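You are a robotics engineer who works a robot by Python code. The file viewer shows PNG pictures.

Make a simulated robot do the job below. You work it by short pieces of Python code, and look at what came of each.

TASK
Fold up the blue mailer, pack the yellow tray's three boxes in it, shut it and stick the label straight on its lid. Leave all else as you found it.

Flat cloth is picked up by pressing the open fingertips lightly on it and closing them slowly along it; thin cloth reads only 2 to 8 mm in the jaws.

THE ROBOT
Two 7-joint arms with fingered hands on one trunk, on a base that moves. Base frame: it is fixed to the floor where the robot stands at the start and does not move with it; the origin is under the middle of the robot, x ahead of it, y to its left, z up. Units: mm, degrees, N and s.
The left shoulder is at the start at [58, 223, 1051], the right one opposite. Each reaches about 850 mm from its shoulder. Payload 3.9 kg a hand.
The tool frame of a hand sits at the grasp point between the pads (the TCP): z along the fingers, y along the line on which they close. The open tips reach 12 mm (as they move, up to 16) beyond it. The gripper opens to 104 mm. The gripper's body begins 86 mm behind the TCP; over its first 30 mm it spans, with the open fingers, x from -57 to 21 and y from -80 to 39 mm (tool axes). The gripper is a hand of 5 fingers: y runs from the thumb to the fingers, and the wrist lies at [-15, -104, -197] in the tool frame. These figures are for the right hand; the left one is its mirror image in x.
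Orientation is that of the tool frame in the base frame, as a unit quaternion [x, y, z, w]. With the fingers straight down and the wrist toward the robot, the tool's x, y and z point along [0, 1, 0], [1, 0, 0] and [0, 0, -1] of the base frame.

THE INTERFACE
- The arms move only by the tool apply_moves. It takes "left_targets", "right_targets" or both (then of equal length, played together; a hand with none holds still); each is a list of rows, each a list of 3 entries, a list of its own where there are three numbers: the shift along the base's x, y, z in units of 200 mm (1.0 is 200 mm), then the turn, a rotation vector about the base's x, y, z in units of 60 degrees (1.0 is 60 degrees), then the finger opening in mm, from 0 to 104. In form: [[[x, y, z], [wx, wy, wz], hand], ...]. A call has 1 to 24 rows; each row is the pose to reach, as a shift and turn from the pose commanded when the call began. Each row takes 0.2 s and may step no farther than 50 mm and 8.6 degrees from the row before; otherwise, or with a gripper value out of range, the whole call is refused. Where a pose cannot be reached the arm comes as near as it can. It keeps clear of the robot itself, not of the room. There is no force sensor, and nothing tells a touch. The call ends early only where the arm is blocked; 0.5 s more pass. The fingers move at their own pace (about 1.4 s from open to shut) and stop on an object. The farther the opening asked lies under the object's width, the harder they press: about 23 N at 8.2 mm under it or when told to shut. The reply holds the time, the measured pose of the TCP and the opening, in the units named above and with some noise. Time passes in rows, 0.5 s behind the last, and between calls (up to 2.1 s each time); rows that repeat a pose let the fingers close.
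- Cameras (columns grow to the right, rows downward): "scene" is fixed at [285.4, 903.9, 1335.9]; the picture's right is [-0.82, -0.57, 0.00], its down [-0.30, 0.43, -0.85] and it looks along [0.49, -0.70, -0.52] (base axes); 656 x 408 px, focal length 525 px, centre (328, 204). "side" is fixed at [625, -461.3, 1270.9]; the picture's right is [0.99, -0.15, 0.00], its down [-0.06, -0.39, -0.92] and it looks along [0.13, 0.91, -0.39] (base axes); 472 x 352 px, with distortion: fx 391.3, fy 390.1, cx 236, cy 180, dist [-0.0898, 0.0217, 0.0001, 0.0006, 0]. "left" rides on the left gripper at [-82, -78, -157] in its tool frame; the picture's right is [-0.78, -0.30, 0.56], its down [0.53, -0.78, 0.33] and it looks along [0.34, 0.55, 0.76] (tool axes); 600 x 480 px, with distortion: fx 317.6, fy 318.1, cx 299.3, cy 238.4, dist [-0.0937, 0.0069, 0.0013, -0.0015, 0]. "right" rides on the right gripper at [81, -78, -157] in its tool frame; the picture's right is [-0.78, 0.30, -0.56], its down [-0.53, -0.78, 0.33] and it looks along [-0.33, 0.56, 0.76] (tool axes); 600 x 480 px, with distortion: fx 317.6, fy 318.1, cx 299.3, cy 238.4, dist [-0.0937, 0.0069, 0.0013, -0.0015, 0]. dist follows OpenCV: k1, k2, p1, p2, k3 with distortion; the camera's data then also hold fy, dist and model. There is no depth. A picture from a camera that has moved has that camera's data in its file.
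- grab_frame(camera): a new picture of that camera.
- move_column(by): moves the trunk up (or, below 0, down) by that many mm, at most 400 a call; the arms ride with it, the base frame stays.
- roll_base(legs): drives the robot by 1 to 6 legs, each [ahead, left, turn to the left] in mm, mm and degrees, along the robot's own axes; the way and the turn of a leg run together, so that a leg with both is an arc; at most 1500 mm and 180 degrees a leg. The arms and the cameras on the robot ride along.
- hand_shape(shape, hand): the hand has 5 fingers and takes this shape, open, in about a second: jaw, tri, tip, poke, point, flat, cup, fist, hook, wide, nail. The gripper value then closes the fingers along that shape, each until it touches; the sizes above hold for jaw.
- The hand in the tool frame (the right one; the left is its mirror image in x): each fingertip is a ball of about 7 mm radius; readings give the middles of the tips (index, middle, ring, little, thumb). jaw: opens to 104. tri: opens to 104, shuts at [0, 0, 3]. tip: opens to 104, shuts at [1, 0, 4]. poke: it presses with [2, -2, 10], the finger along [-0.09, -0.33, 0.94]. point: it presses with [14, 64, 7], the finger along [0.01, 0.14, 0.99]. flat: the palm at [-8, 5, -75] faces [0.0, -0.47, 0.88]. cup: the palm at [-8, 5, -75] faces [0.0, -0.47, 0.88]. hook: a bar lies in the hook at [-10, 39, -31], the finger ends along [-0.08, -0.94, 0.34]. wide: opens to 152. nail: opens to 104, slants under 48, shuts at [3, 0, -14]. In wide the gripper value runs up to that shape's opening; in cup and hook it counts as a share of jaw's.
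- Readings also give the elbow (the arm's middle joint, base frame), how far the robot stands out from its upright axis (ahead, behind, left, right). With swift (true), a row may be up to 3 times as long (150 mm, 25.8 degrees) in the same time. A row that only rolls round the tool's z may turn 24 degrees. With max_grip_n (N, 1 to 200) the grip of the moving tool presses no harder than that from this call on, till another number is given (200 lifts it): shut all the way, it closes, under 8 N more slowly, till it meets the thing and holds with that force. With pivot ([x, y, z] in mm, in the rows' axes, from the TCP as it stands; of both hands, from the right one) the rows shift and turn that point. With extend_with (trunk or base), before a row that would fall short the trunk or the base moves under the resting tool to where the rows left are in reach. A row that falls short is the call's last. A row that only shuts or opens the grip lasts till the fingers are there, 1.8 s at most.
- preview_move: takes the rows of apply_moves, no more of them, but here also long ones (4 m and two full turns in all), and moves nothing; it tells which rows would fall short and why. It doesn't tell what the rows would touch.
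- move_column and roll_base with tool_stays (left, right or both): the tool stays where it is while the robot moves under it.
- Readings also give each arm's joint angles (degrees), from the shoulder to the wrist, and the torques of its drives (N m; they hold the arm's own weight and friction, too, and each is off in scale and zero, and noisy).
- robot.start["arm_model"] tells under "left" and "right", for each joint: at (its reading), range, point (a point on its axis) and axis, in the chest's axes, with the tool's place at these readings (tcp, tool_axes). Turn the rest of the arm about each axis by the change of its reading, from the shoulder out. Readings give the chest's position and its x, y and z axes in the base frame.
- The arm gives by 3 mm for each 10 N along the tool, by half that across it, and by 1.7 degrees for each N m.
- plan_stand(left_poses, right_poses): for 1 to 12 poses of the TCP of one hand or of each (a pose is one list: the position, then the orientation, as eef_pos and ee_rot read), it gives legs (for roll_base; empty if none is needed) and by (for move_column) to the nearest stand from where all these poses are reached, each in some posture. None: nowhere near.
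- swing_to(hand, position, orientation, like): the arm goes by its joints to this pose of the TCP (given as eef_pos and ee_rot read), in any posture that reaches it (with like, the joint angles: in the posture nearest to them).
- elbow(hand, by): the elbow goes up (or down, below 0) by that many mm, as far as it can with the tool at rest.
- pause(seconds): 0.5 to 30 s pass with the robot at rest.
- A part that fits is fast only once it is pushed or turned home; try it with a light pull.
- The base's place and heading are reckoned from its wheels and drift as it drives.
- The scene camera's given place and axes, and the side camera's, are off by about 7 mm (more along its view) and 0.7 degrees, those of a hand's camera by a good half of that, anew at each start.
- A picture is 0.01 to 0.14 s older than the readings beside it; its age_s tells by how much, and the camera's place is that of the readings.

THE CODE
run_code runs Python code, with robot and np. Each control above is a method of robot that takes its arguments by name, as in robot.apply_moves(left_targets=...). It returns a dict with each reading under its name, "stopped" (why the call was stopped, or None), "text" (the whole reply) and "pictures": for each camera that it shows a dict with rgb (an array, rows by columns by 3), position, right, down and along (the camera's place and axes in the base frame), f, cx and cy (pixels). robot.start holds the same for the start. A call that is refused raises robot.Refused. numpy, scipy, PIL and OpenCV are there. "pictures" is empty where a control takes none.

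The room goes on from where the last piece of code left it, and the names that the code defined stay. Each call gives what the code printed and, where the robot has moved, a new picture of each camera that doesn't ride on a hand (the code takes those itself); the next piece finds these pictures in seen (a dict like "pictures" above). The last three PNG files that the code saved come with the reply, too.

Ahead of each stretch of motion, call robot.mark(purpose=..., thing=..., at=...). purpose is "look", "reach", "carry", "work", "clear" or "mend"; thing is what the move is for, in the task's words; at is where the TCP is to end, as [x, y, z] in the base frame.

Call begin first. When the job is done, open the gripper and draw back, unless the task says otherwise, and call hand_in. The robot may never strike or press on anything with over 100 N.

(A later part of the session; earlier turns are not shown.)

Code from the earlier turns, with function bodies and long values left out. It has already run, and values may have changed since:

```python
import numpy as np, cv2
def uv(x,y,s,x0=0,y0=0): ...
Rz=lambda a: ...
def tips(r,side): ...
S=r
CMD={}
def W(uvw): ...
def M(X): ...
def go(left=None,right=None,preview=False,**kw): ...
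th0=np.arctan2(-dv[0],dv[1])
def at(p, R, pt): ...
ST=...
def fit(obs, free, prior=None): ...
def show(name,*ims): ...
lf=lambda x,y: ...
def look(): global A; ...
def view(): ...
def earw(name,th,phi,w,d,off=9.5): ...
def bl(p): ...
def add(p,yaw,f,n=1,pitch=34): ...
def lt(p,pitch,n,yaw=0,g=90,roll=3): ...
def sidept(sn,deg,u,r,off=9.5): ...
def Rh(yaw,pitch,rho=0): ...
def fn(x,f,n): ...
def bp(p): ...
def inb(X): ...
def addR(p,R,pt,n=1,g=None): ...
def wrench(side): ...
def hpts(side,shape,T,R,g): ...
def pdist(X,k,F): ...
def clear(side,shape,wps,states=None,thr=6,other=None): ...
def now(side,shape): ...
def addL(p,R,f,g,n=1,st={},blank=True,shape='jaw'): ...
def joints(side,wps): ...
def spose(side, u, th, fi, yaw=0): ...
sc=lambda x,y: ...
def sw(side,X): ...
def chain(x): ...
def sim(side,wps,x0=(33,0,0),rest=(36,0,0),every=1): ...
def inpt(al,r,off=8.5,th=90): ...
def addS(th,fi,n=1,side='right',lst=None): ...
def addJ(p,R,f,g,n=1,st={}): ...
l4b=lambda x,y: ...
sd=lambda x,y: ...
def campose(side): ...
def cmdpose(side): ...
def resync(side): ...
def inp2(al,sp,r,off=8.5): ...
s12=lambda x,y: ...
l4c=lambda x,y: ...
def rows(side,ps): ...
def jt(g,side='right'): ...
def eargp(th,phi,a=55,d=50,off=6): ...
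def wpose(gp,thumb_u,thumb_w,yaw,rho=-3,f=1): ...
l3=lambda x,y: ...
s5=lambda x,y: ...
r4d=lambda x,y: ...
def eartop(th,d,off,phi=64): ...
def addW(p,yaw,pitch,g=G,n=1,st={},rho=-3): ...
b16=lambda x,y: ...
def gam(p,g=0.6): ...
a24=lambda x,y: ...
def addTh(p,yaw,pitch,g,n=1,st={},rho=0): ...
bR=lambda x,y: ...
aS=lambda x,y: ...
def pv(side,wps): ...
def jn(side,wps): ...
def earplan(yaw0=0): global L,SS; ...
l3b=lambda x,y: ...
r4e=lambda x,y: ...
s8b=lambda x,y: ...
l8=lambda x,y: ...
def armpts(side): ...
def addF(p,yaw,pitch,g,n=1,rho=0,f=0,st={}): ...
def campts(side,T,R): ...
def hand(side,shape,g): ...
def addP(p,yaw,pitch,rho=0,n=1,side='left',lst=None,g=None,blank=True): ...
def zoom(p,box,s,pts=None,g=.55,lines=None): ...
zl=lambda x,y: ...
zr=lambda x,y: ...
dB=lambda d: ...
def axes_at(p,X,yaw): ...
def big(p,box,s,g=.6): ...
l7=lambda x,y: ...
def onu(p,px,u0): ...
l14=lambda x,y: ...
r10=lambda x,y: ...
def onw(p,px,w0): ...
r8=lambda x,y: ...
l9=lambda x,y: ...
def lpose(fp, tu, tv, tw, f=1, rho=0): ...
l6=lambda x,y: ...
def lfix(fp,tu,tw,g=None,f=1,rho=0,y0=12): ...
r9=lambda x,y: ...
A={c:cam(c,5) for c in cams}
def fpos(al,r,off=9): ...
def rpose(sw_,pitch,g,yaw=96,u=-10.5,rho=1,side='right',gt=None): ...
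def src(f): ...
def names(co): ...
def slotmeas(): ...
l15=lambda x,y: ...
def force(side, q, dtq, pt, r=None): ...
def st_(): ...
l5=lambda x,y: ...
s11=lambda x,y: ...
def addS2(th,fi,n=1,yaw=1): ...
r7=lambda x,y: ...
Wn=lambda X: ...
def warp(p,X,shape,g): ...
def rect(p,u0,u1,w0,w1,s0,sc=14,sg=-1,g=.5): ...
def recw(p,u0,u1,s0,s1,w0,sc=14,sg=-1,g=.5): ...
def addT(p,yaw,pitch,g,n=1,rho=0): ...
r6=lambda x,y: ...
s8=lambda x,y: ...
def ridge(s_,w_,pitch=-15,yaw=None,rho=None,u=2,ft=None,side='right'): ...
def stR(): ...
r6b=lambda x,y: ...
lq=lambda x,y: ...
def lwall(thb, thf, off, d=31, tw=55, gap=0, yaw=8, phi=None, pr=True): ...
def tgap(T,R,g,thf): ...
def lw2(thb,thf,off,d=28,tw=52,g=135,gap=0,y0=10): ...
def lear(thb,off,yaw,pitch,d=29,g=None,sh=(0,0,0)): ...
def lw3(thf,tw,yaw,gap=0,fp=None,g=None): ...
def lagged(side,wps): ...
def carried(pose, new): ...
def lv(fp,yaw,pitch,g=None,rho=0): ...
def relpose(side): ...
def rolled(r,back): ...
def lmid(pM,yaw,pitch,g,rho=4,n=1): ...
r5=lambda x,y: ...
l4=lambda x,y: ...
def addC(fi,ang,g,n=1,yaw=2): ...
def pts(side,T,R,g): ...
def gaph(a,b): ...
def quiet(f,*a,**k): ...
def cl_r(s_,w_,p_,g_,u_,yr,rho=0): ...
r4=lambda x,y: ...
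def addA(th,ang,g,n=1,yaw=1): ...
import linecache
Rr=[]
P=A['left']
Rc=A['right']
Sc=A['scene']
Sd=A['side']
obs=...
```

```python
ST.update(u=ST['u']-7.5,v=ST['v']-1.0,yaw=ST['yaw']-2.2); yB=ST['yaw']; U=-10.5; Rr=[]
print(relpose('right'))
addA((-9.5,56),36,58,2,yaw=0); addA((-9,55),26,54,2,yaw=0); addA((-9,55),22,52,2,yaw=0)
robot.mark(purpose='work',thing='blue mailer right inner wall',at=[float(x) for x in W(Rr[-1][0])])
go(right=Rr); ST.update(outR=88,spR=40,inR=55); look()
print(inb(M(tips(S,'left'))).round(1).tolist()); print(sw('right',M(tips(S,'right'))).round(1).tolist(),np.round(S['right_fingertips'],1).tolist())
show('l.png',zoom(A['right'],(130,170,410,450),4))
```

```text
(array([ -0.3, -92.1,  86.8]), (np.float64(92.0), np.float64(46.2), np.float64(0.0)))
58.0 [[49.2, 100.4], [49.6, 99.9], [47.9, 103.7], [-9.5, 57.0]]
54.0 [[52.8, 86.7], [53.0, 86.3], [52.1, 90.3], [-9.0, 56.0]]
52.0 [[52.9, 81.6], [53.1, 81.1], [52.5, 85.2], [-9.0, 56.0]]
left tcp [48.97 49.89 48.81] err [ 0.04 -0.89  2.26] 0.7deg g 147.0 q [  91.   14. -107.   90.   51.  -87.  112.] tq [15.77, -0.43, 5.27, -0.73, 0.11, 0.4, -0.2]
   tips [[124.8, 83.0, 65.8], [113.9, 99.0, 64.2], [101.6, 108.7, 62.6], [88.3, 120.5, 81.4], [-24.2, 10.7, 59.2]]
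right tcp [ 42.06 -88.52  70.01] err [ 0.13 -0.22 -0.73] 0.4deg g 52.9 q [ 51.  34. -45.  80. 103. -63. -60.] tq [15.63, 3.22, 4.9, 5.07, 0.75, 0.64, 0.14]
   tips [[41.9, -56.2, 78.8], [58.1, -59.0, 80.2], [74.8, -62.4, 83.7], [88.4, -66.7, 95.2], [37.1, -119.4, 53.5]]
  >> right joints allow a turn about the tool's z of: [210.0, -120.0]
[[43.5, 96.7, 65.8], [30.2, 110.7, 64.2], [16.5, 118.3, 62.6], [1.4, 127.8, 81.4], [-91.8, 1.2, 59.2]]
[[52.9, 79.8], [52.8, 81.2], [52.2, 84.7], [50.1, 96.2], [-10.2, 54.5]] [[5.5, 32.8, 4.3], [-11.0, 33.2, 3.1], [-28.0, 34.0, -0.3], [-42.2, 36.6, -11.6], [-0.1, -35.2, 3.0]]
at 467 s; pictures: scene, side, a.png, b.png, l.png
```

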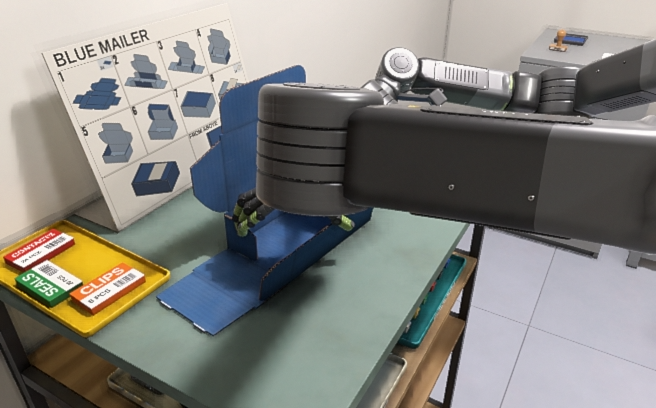

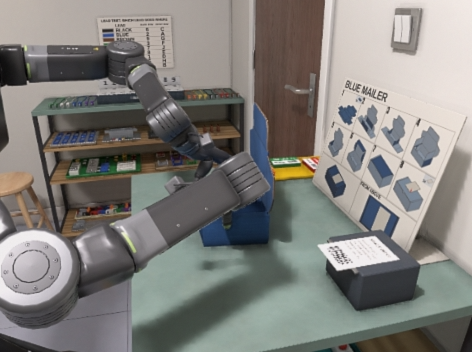

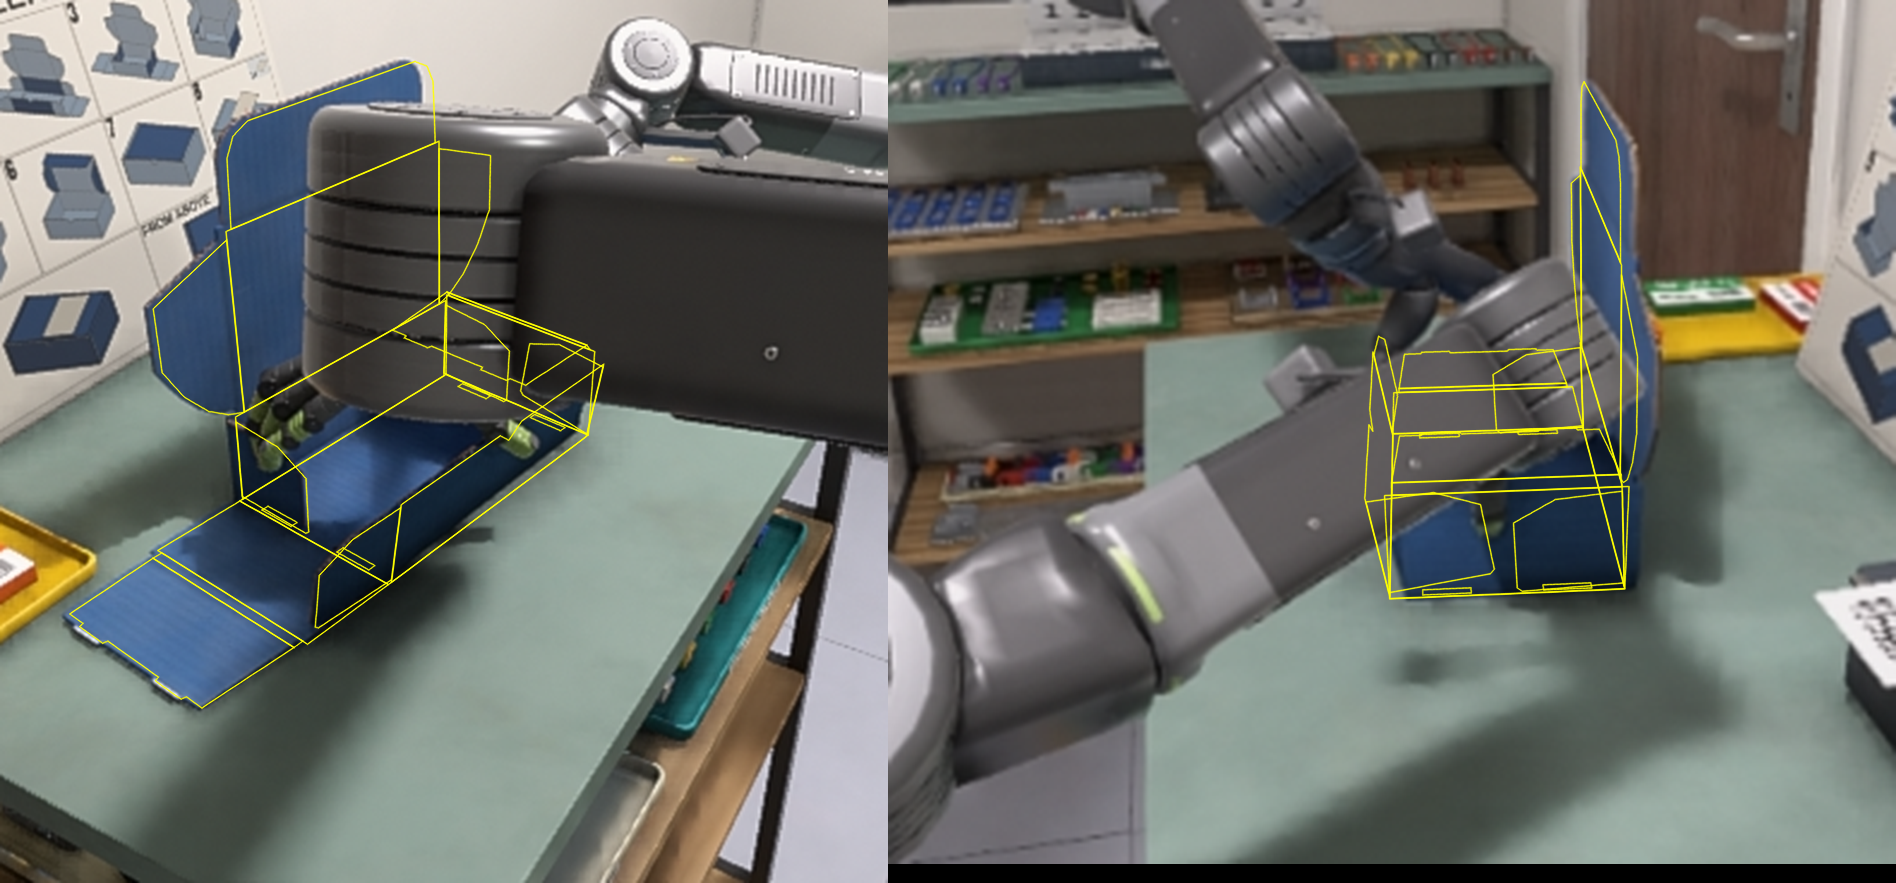

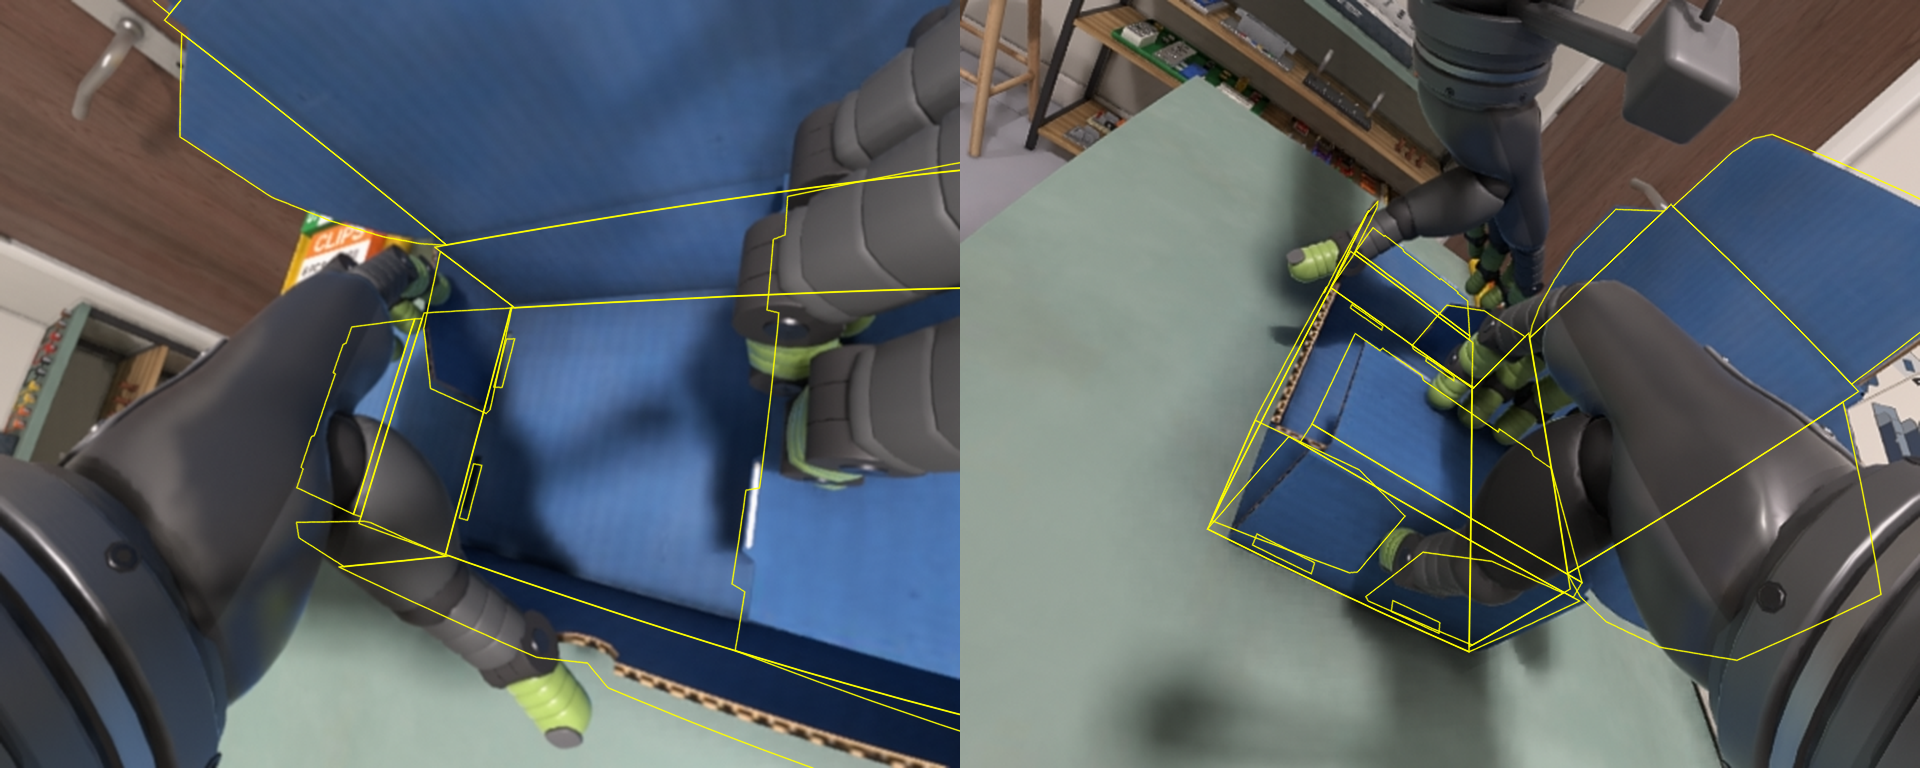

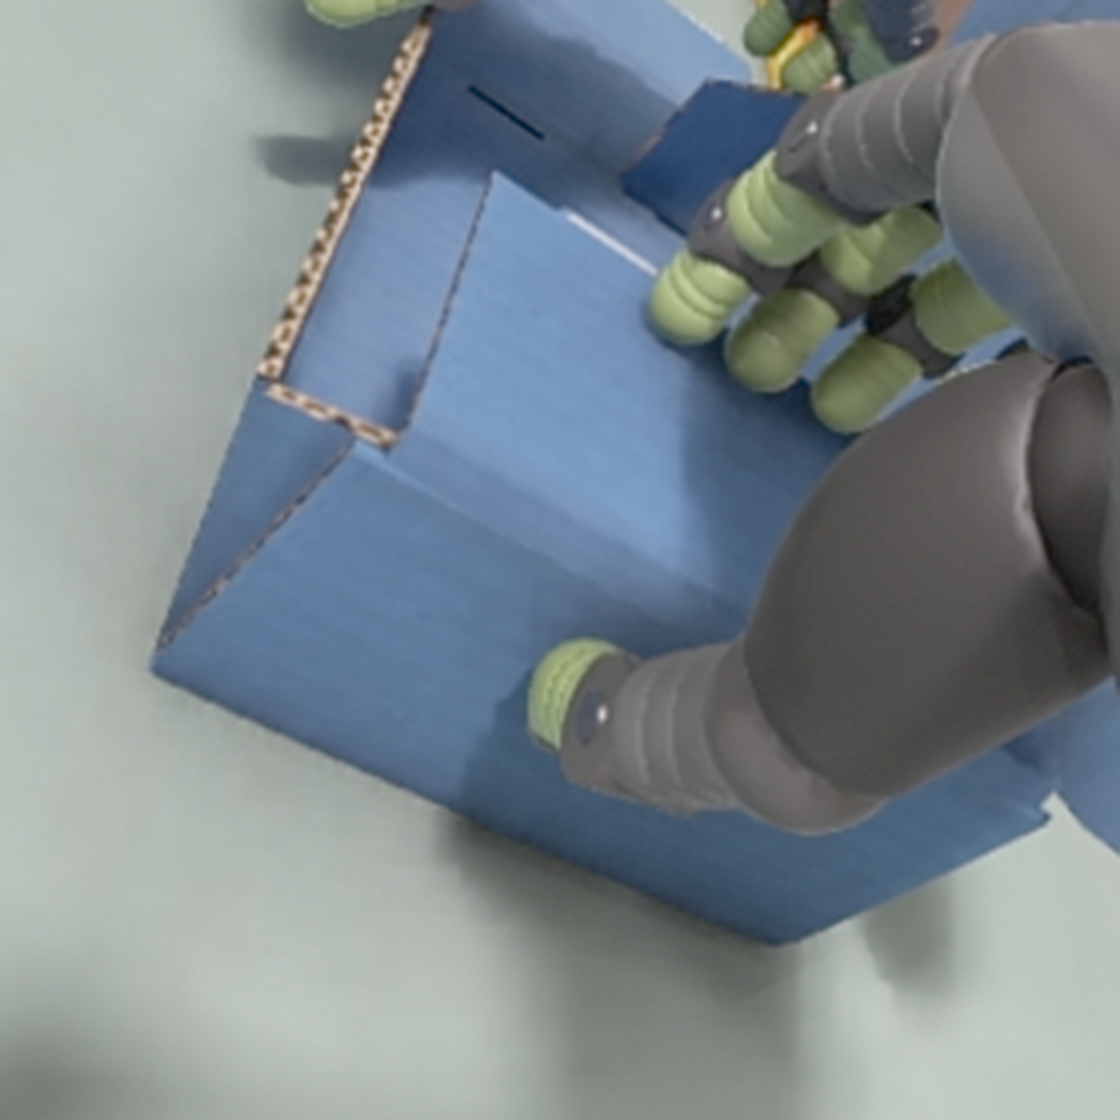

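```python
P=A['left']; Rc=A['right']; Sc=A['scene']; Sd=A['side']
obs=[(P,b16(180,136),'dustL',(236,155.3)),(P,b16(616,657),'front',(-134,-11,-1)),(P,b16(474,488),'base',(-35,101.8)),(P,b16(748,620),'inR',(-60,-248,-1)),(P,b16(743,549),'inR',(-46,-251,-1)),(P,b16(783,175),'inR',(60,-248,-1)),
(Rc,r4(262,376),'front',(-134,-104.5,-1.5)),(Rc,r4(151,666),'outR',(-68,-107,-2)),(Rc,r4(776,946),'outR',(68,-107,-2)),(Rc,r4(357,440),'outR',(-68,-176,-1)),(Rc,r4(1052,816),'outR',(68,-176,-2)),(Rc,r4(493,171),'inR',(-60,-248,-2)),(Rc,r4(470,88),'base',(-49,101.8)),(Sc,a24(63,619),'inL',(60,248)),(Sc,a24(200,711),'inL',(-60,248)),(Sc,a24(144,307),'dustL',(236,155.3)),(Sd,aS(1590,84),'tuck',(326,73)),(Sd,aS(1404,599),'outR',(-68,-107,-2)),(Sd,aS(1639,585),'outR',(68,-107,-2))]
ST.update(outR=87,w=0,roll=0,back=92,spR=40)
fit(obs,['u','v','yaw','front','back','outR','inR']); yB=ST['yaw']
print(chain((ST['outR'],ST['spR'],ST['inR'])).round(1)); print(inb(M(tips(S,'left'))).round(1).tolist()); print(inb(M(tips(S,'right'))).round(1).tolist(),sw('right',M(tips(S,'right'))).round(1).tolist(),relpose('right'),relpose('left')); view()
```

```text
{'u': 72.5, 'v': -3.5, 'yaw': -8.0, 'front': 81.2, 'back': 92.6, 'outR': 85.8, 'inR': 57.9} res [[-1.2, -0.7], [-4.2, 2.6], [-3.2, -2.8], [-1.2, 0.2], [-1.4, 3.4], [-0.2, 1.1], [4.4, 2.1], [-1.6, 1.1], [2.0, 1.3], [-0.6, 4.6], [2.2, 6.4], [2.6, 1.2], [-0.4, 0.3], [0.1, -0.8], [-0.2, -0.9], [0.0, 1.1], [-0.1, -1.3], [0.0, -0.2], [-0.2, 0.1]]
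[[ 0.   0. ]
 [-5.  68.8]
 [-0.9 74.5]
 [64.9 70.2]]
[[39.8, 92.9, 65.8], [26.8, 107.3, 64.2], [13.3, 115.2, 62.6], [-1.5, 125.0, 81.4], [-97.7, 0.7, 59.2]]
[[-23.0, -56.4, 78.8], [-6.5, -56.9, 80.2], [10.4, -58.0, 83.7], [24.5, -60.4, 95.2], [-19.0, -119.6, 53.5]] [[50.6, 79.8], [50.1, 81.2], [49.0, 84.7], [46.6, 96.2], [-12.6, 54.5]] (array([-18.5, -88.2,  70.7]), (np.float64(88.6), np.float64(23.3), np.float64(0.0))) (array([-30.8,  50.5,  46.5]), (np.float64(36.4), np.float64(1.7), np.float64(1.5)))
at 467 s; pictures: a.png, b.png
```

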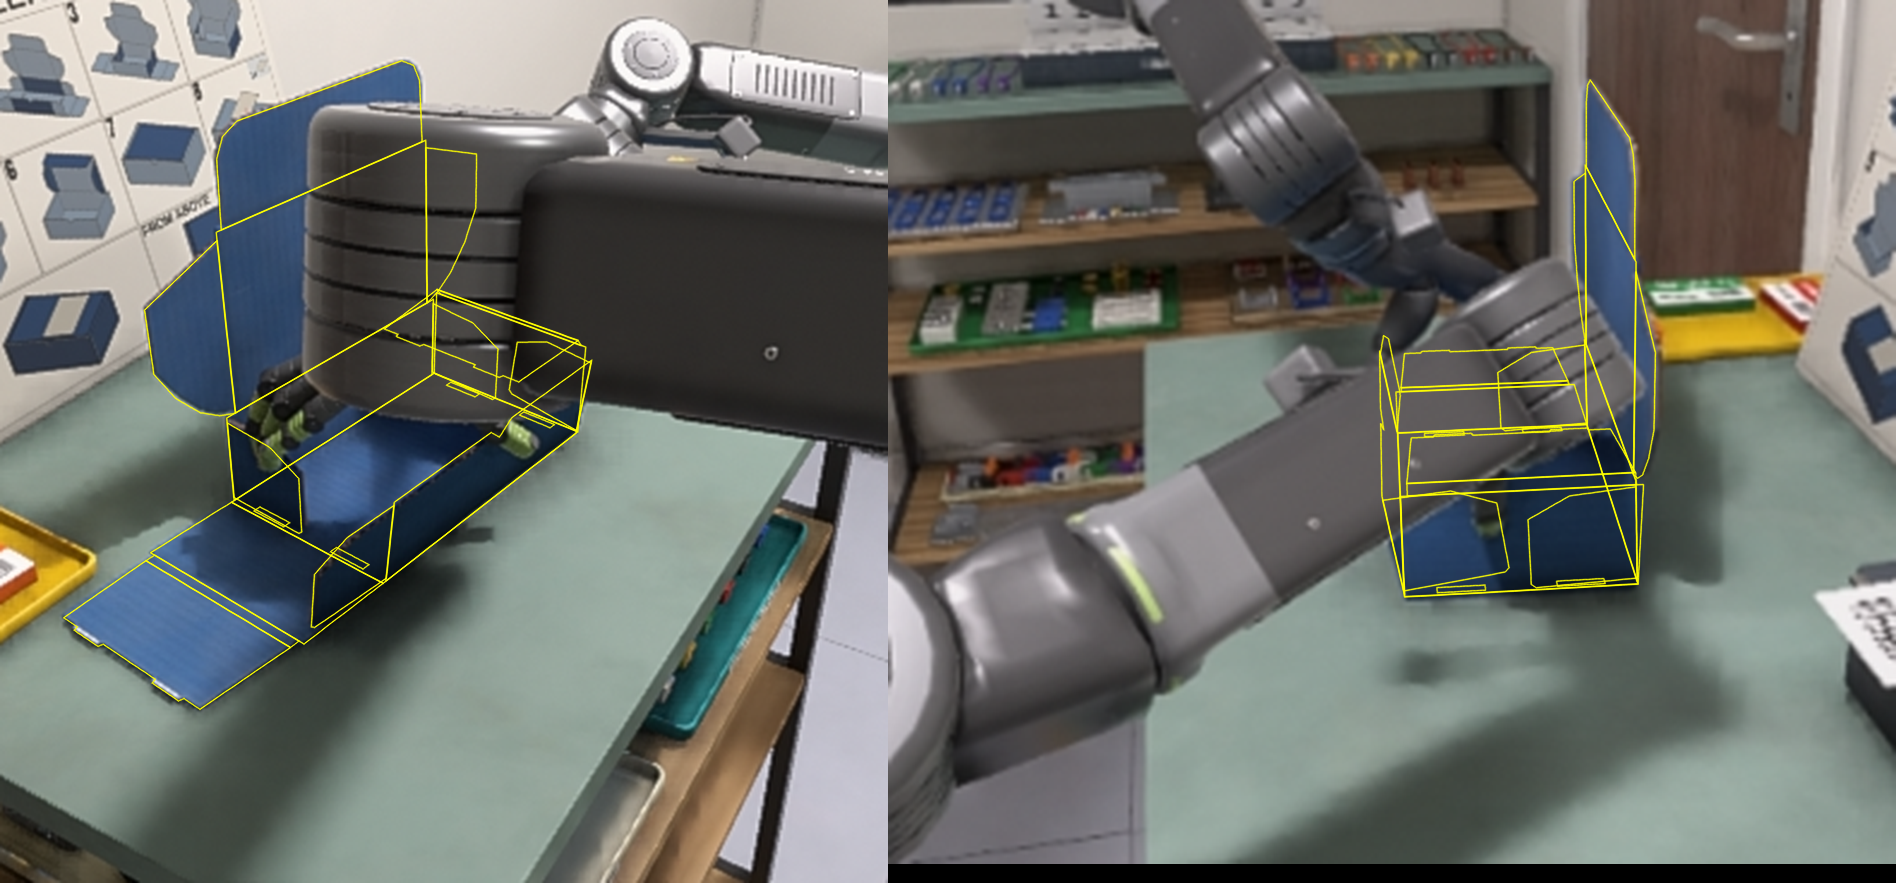

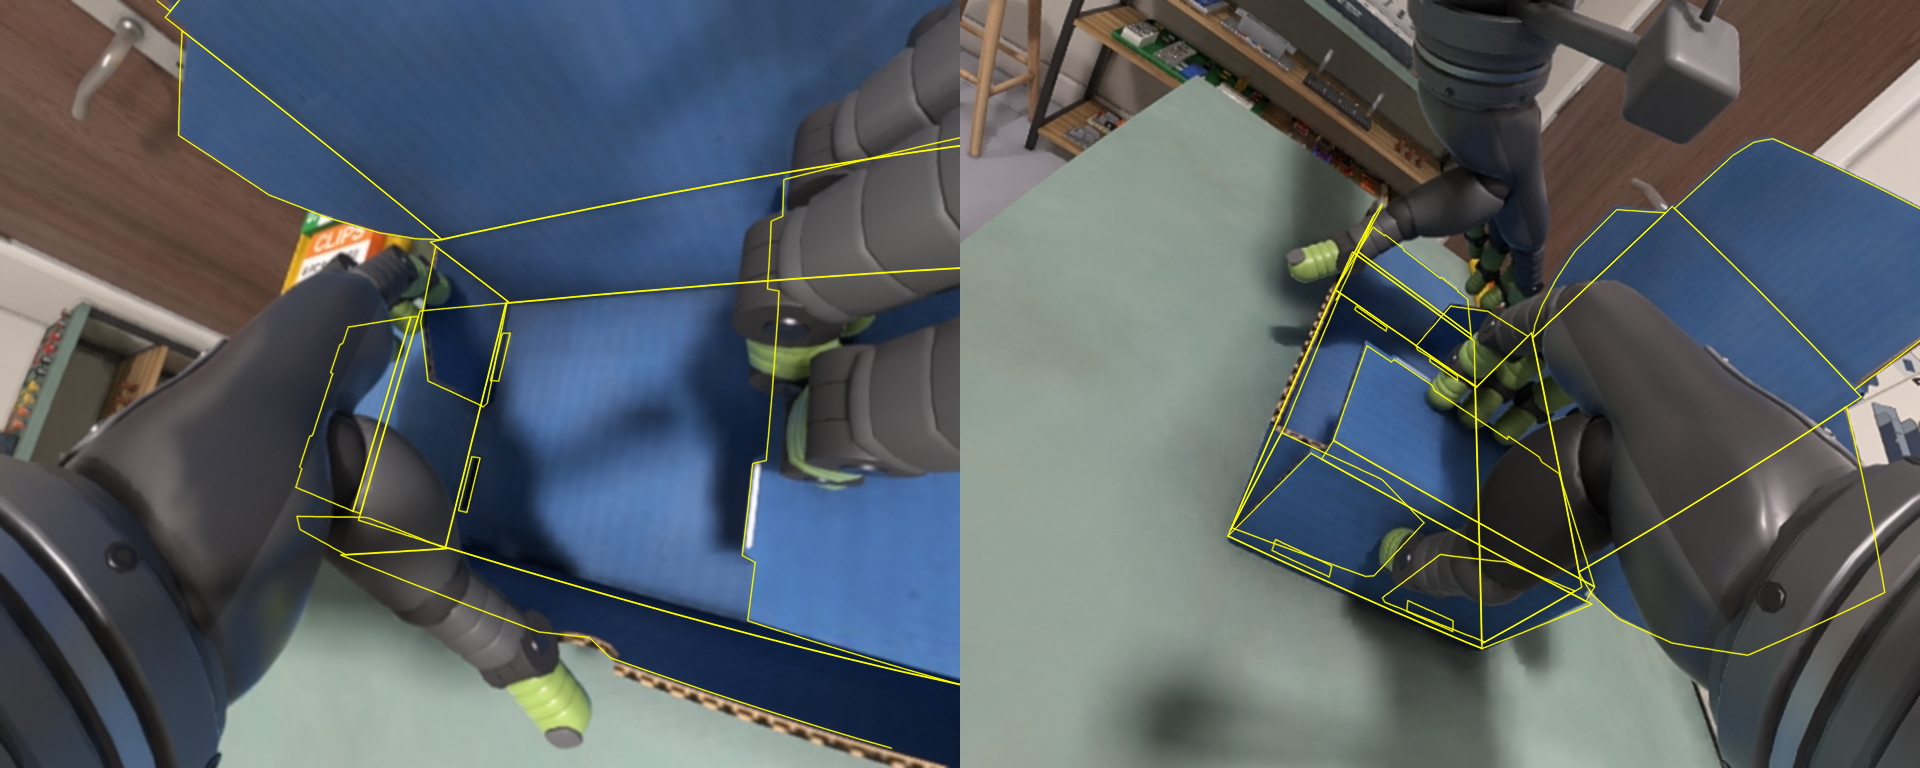

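```python
U=-18.5; Rr=[]
for al,sp,r_,wt,n in[(104,38,44,54,3),(115,42,38,52,3),(122,45,35,51,3)]: addS2((-9.5,wt),inp2(al,sp,r_),n,yaw=-1)
T0_,R0_=CMD['left']; t0=jt(148,'left'); t1=jt(138,'left'); f0=(t0[0]+t0[1])/2; f1=(t1[0]+t1[1])/2
fp=M(T0_)+Rz(th0).T@R0_@f0; Tn=at(fp+dB([0.5,1.5,-1]),R0_,f1); G=138
print(inb(Tn+t1@(Rz(th0).T@R0_).T)[[0,1,4]].round(1).tolist())
L=[(Tn,R0_,138.,5)]
robot.mark(purpose='work',thing='blue mailer right inner wall and front wall',at=[float(x) for x in W(Rr[-1][0])])
go(left=L,right=Rr); ST.update(outR=89,spR=45,inR=75); look()
print(inb(M(tips(S,'left'))).round(1).tolist(),np.round(S['left_fingertips'],1).tolist()); print(sw('right',M(tips(S,'right'))).round(1).tolist(),np.round(S['right_fingertips'],1).tolist())
show('l.png',zoom(A['right'],(130,150,410,430),4))
```

```text
46.0 [[49.0, 72.5], [48.9, 72.1], [48.3, 76.2], [-9.5, 55.0]]
38.8 [[42.7, 66.2], [42.5, 65.9], [42.2, 70.0], [-9.5, 53.0]]
34.8 [[39.2, 62.9], [39.0, 62.6], [38.7, 66.7], [-9.5, 52.0]]
[[36.9, 93.3, 59.5], [26.8, 107.7, 58.7], [-89.4, 9.1, 55.7]]
left tcp [52.93 55.07 53.41] err [-0.69  0.88  3.14] 0.6deg g 142.8 q [  91.   14. -106.   90.   51.  -87.  111.] tq [16.45, -0.71, 5.63, -0.68, -0.02, 0.17, -0.18]
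   tips [[124.3, 87.2, 66.8], [113.8, 101.8, 65.0], [103.9, 113.4, 64.8], [90.1, 124.0, 82.6], [-12.7, 20.3, 58.8]]
right tcp [ 42.56 -92.08  59.31] err [ 0.81  0.54 -0.35] 0.1deg g 33.7 q [ 56.  33. -50.  79.  96. -66. -54.] tq [15.41, 2.04, 5.01, 5.06, 0.73, 0.75, 0.16]
   tips [[40.4, -67.2, 61.3], [57.6, -68.0, 60.8], [71.6, -76.7, 64.7], [87.1, -80.0, 76.8], [39.9, -111.3, 53.1]]
  >> left joints allow a turn about the tool's z of: [80.0, -90.0]
  >> right joints allow a turn about the tool's z of: [130.0, -120.0]
[[38.7, 97.1, 66.8], [26.3, 110.1, 65.0], [14.9, 120.1, 64.8], [-0.2, 128.8, 82.6], [-87.6, 11.8, 58.8]] [[-5.9, 78.5, -10.6], [11.9, 76.2, -8.5], [26.8, 73.1, -8.2], [43.1, 66.8, -25.9], [1.2, -74.0, -8.1]]
[[39.5, 62.3], [41.1, 61.8], [34.4, 65.7], [33.3, 77.8], [-4.2, 54.1]] [[6.0, 24.0, 3.9], [-11.1, 25.7, 4.8], [-26.3, 20.5, -0.5], [-42.1, 22.6, -12.5], [-0.4, -20.3, 1.4]]
at 469 s; pictures: scene, side, a.png, b.png, l.png
```

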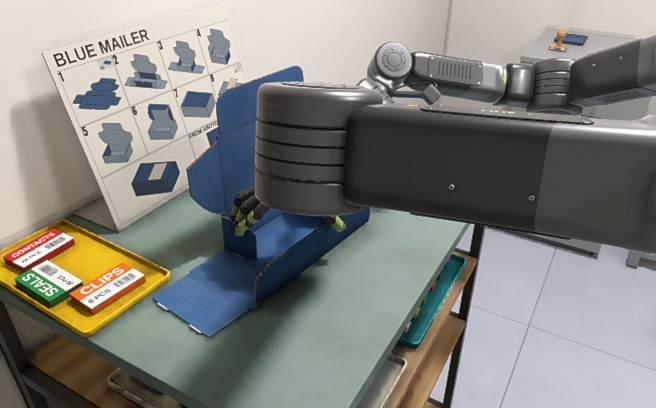

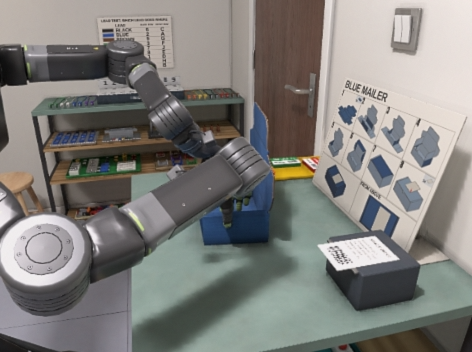

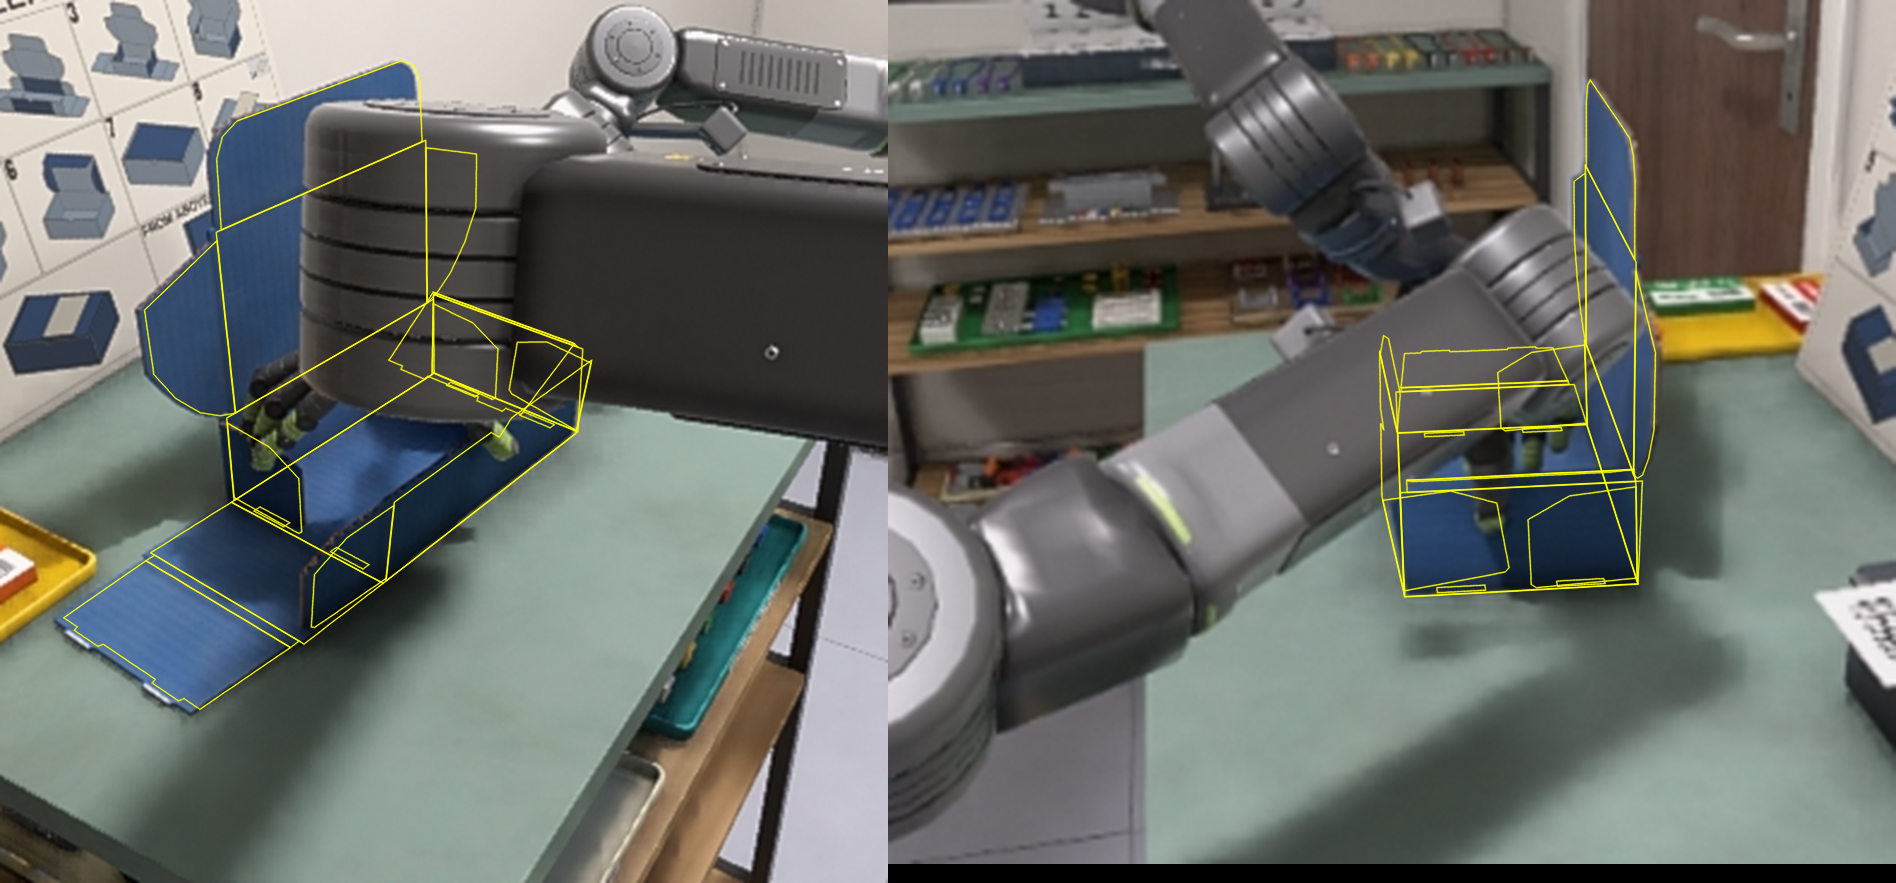

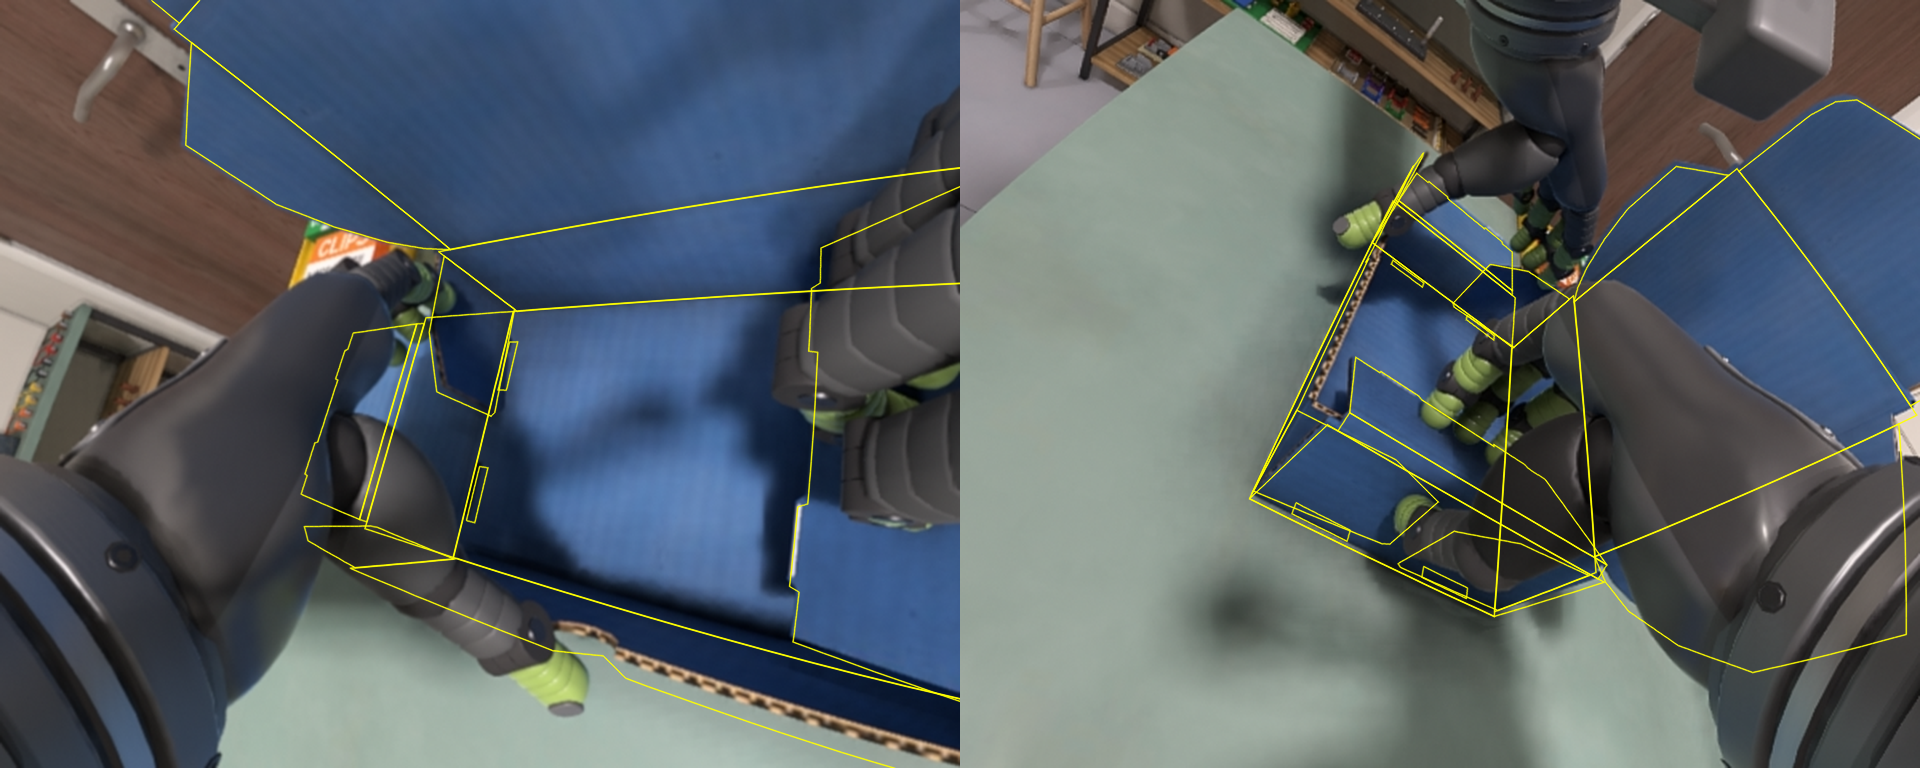

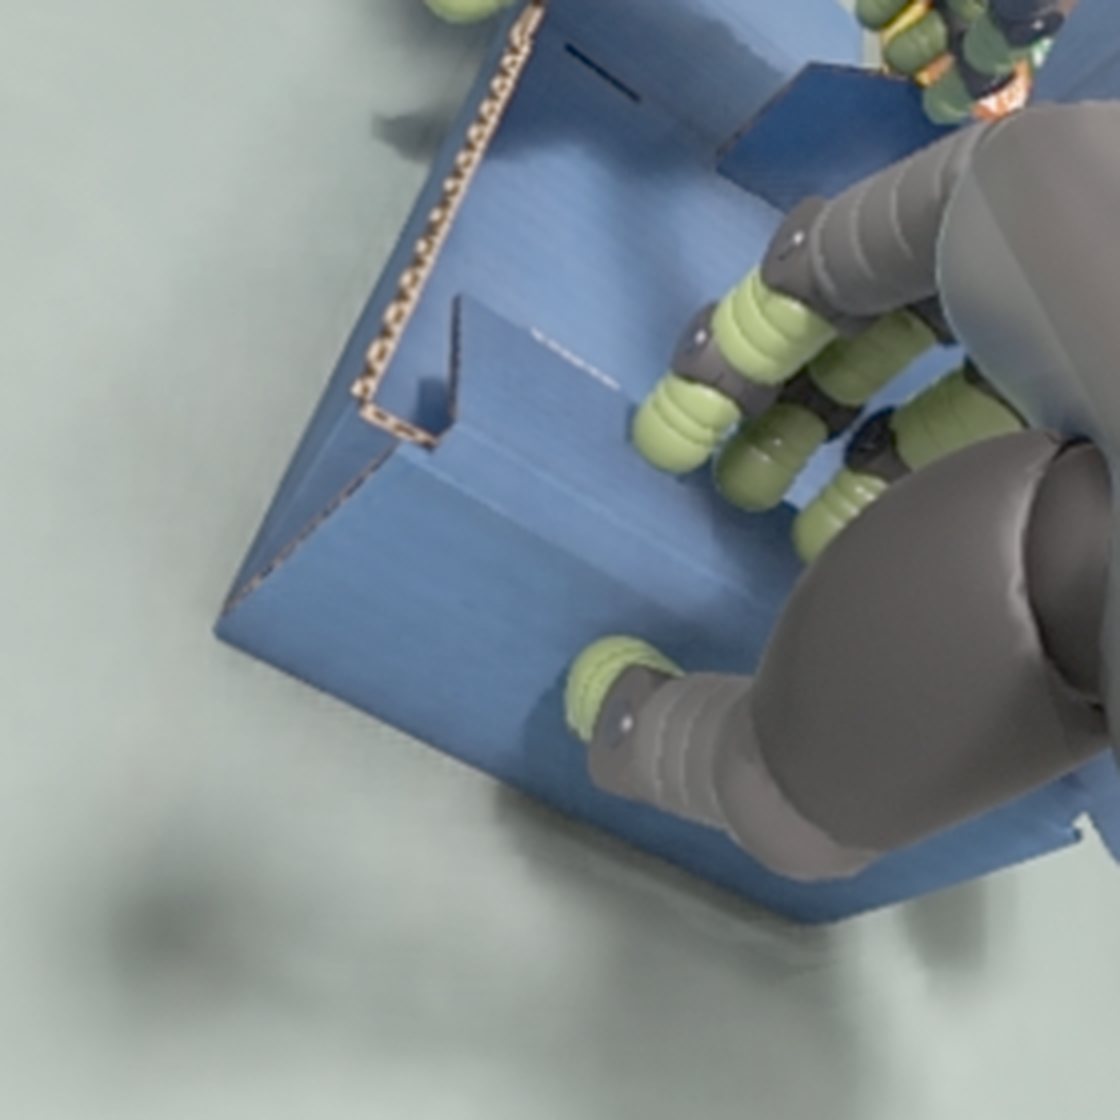

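```python
P=A['left']; Rc=A['right']; Sc=A['scene']; Sd=A['side']; r4b=lambda x,y:np.array(uv(x,y,4,130,150))
obs=[(P,b16(184,145),'dustL',(236,155.3)),(P,b16(617,650),'front',(-134,-11,-1)),(P,b16(474,488),'base',(-35,101.8)),(P,b16(793,640),'inR',(-60,-248,-1)),(P,b16(790,585),'inR',(-46,-251,-1)),
(Rc,r4b(358,396),'front',(-134,-104.5,-1.5)),(Rc,r4b(213,632),'outR',(-68,-107,-2)),(Rc,r4b(815,925),'outR',(68,-107,-2)),(Rc,r4b(400,445),'outR',(-68,-176,-1)),(Rc,r4b(1084,834),'outR',(68,-176,-2)),(Rc,r4b(458,293),'inR',(-60,-248,-2)),(Rc,r4b(566,46),'base',(-49,101.8)),(Sc,a24(52,623),'inL',(60,248)),(Sc,a24(191,714),'inL',(-60,248)),(Sc,a24(137,311),'dustL',(236,155.3)),(Sd,aS(1590,84),'tuck',(326,73)),(Sd,aS(1406,596),'outR',(-68,-107,-2)),(Sd,aS(1640,583),'outR',(68,-107,-2))]
ST.update(outR=90,w=0,roll=0,back=92,spR=45)
fit(obs,['u','v','yaw','front','back','outR','inR']); yB=ST['yaw']
print(chain((ST['outR'],ST['spR'],ST['inR'])).round(1)); print(inb(M(tips(S,'left'))).round(1).tolist()); print(inb(M(tips(S,'right'))).round(1).tolist(),sw('right',M(tips(S,'right'))).round(1).tolist(),relpose('right'),relpose('left')); view()
show('l.png',big(A['side'],(195,195,285,255),12,g=.5))
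```

```text
{'u': 73.5, 'v': 0.7, 'yaw': -8.3, 'front': 86.1, 'back': 92.5, 'outR': 88.5, 'inR': 81.9} res [[-0.6, -0.2], [-3.5, 1.4], [-2.3, 1.4], [-0.8, -0.3], [-0.3, 0.5], [2.0, 1.6], [-1.2, -0.0], [-0.1, 1.6], [0.8, -0.5], [1.0, 3.5], [0.1, 2.1], [0.0, 0.8], [1.6, -1.5], [-0.2, -0.7], [0.0, 0.2], [0.1, -1.6], [-0.7, -0.6], [-1.0, -0.3]]
[[ 0.   0. ]
 [-1.8 69. ]
 [ 3.  74.1]
 [56.8 35.8]]
[[37.8, 93.0, 66.8], [25.3, 105.9, 65.0], [13.8, 115.9, 64.8], [-1.4, 124.5, 82.6], [-88.1, 7.0, 58.8]]
[[-22.9, -71.9, 61.3], [-5.7, -70.3, 60.8], [9.4, -76.8, 64.7], [25.2, -77.8, 76.8], [-17.0, -115.6, 53.1]] [[35.1, 62.3], [36.7, 61.8], [30.2, 65.7], [29.2, 77.8], [-8.6, 54.1]] (array([-17.9, -96.9,  59.7]), (np.float64(89.3), np.float64(13.8), np.float64(0.0))) (array([-27.4,  50.1,  50.3]), (np.float64(36.8), np.float64(1.7), np.float64(1.5)))
at 469 s; pictures: a.png, b.png, l.png
```

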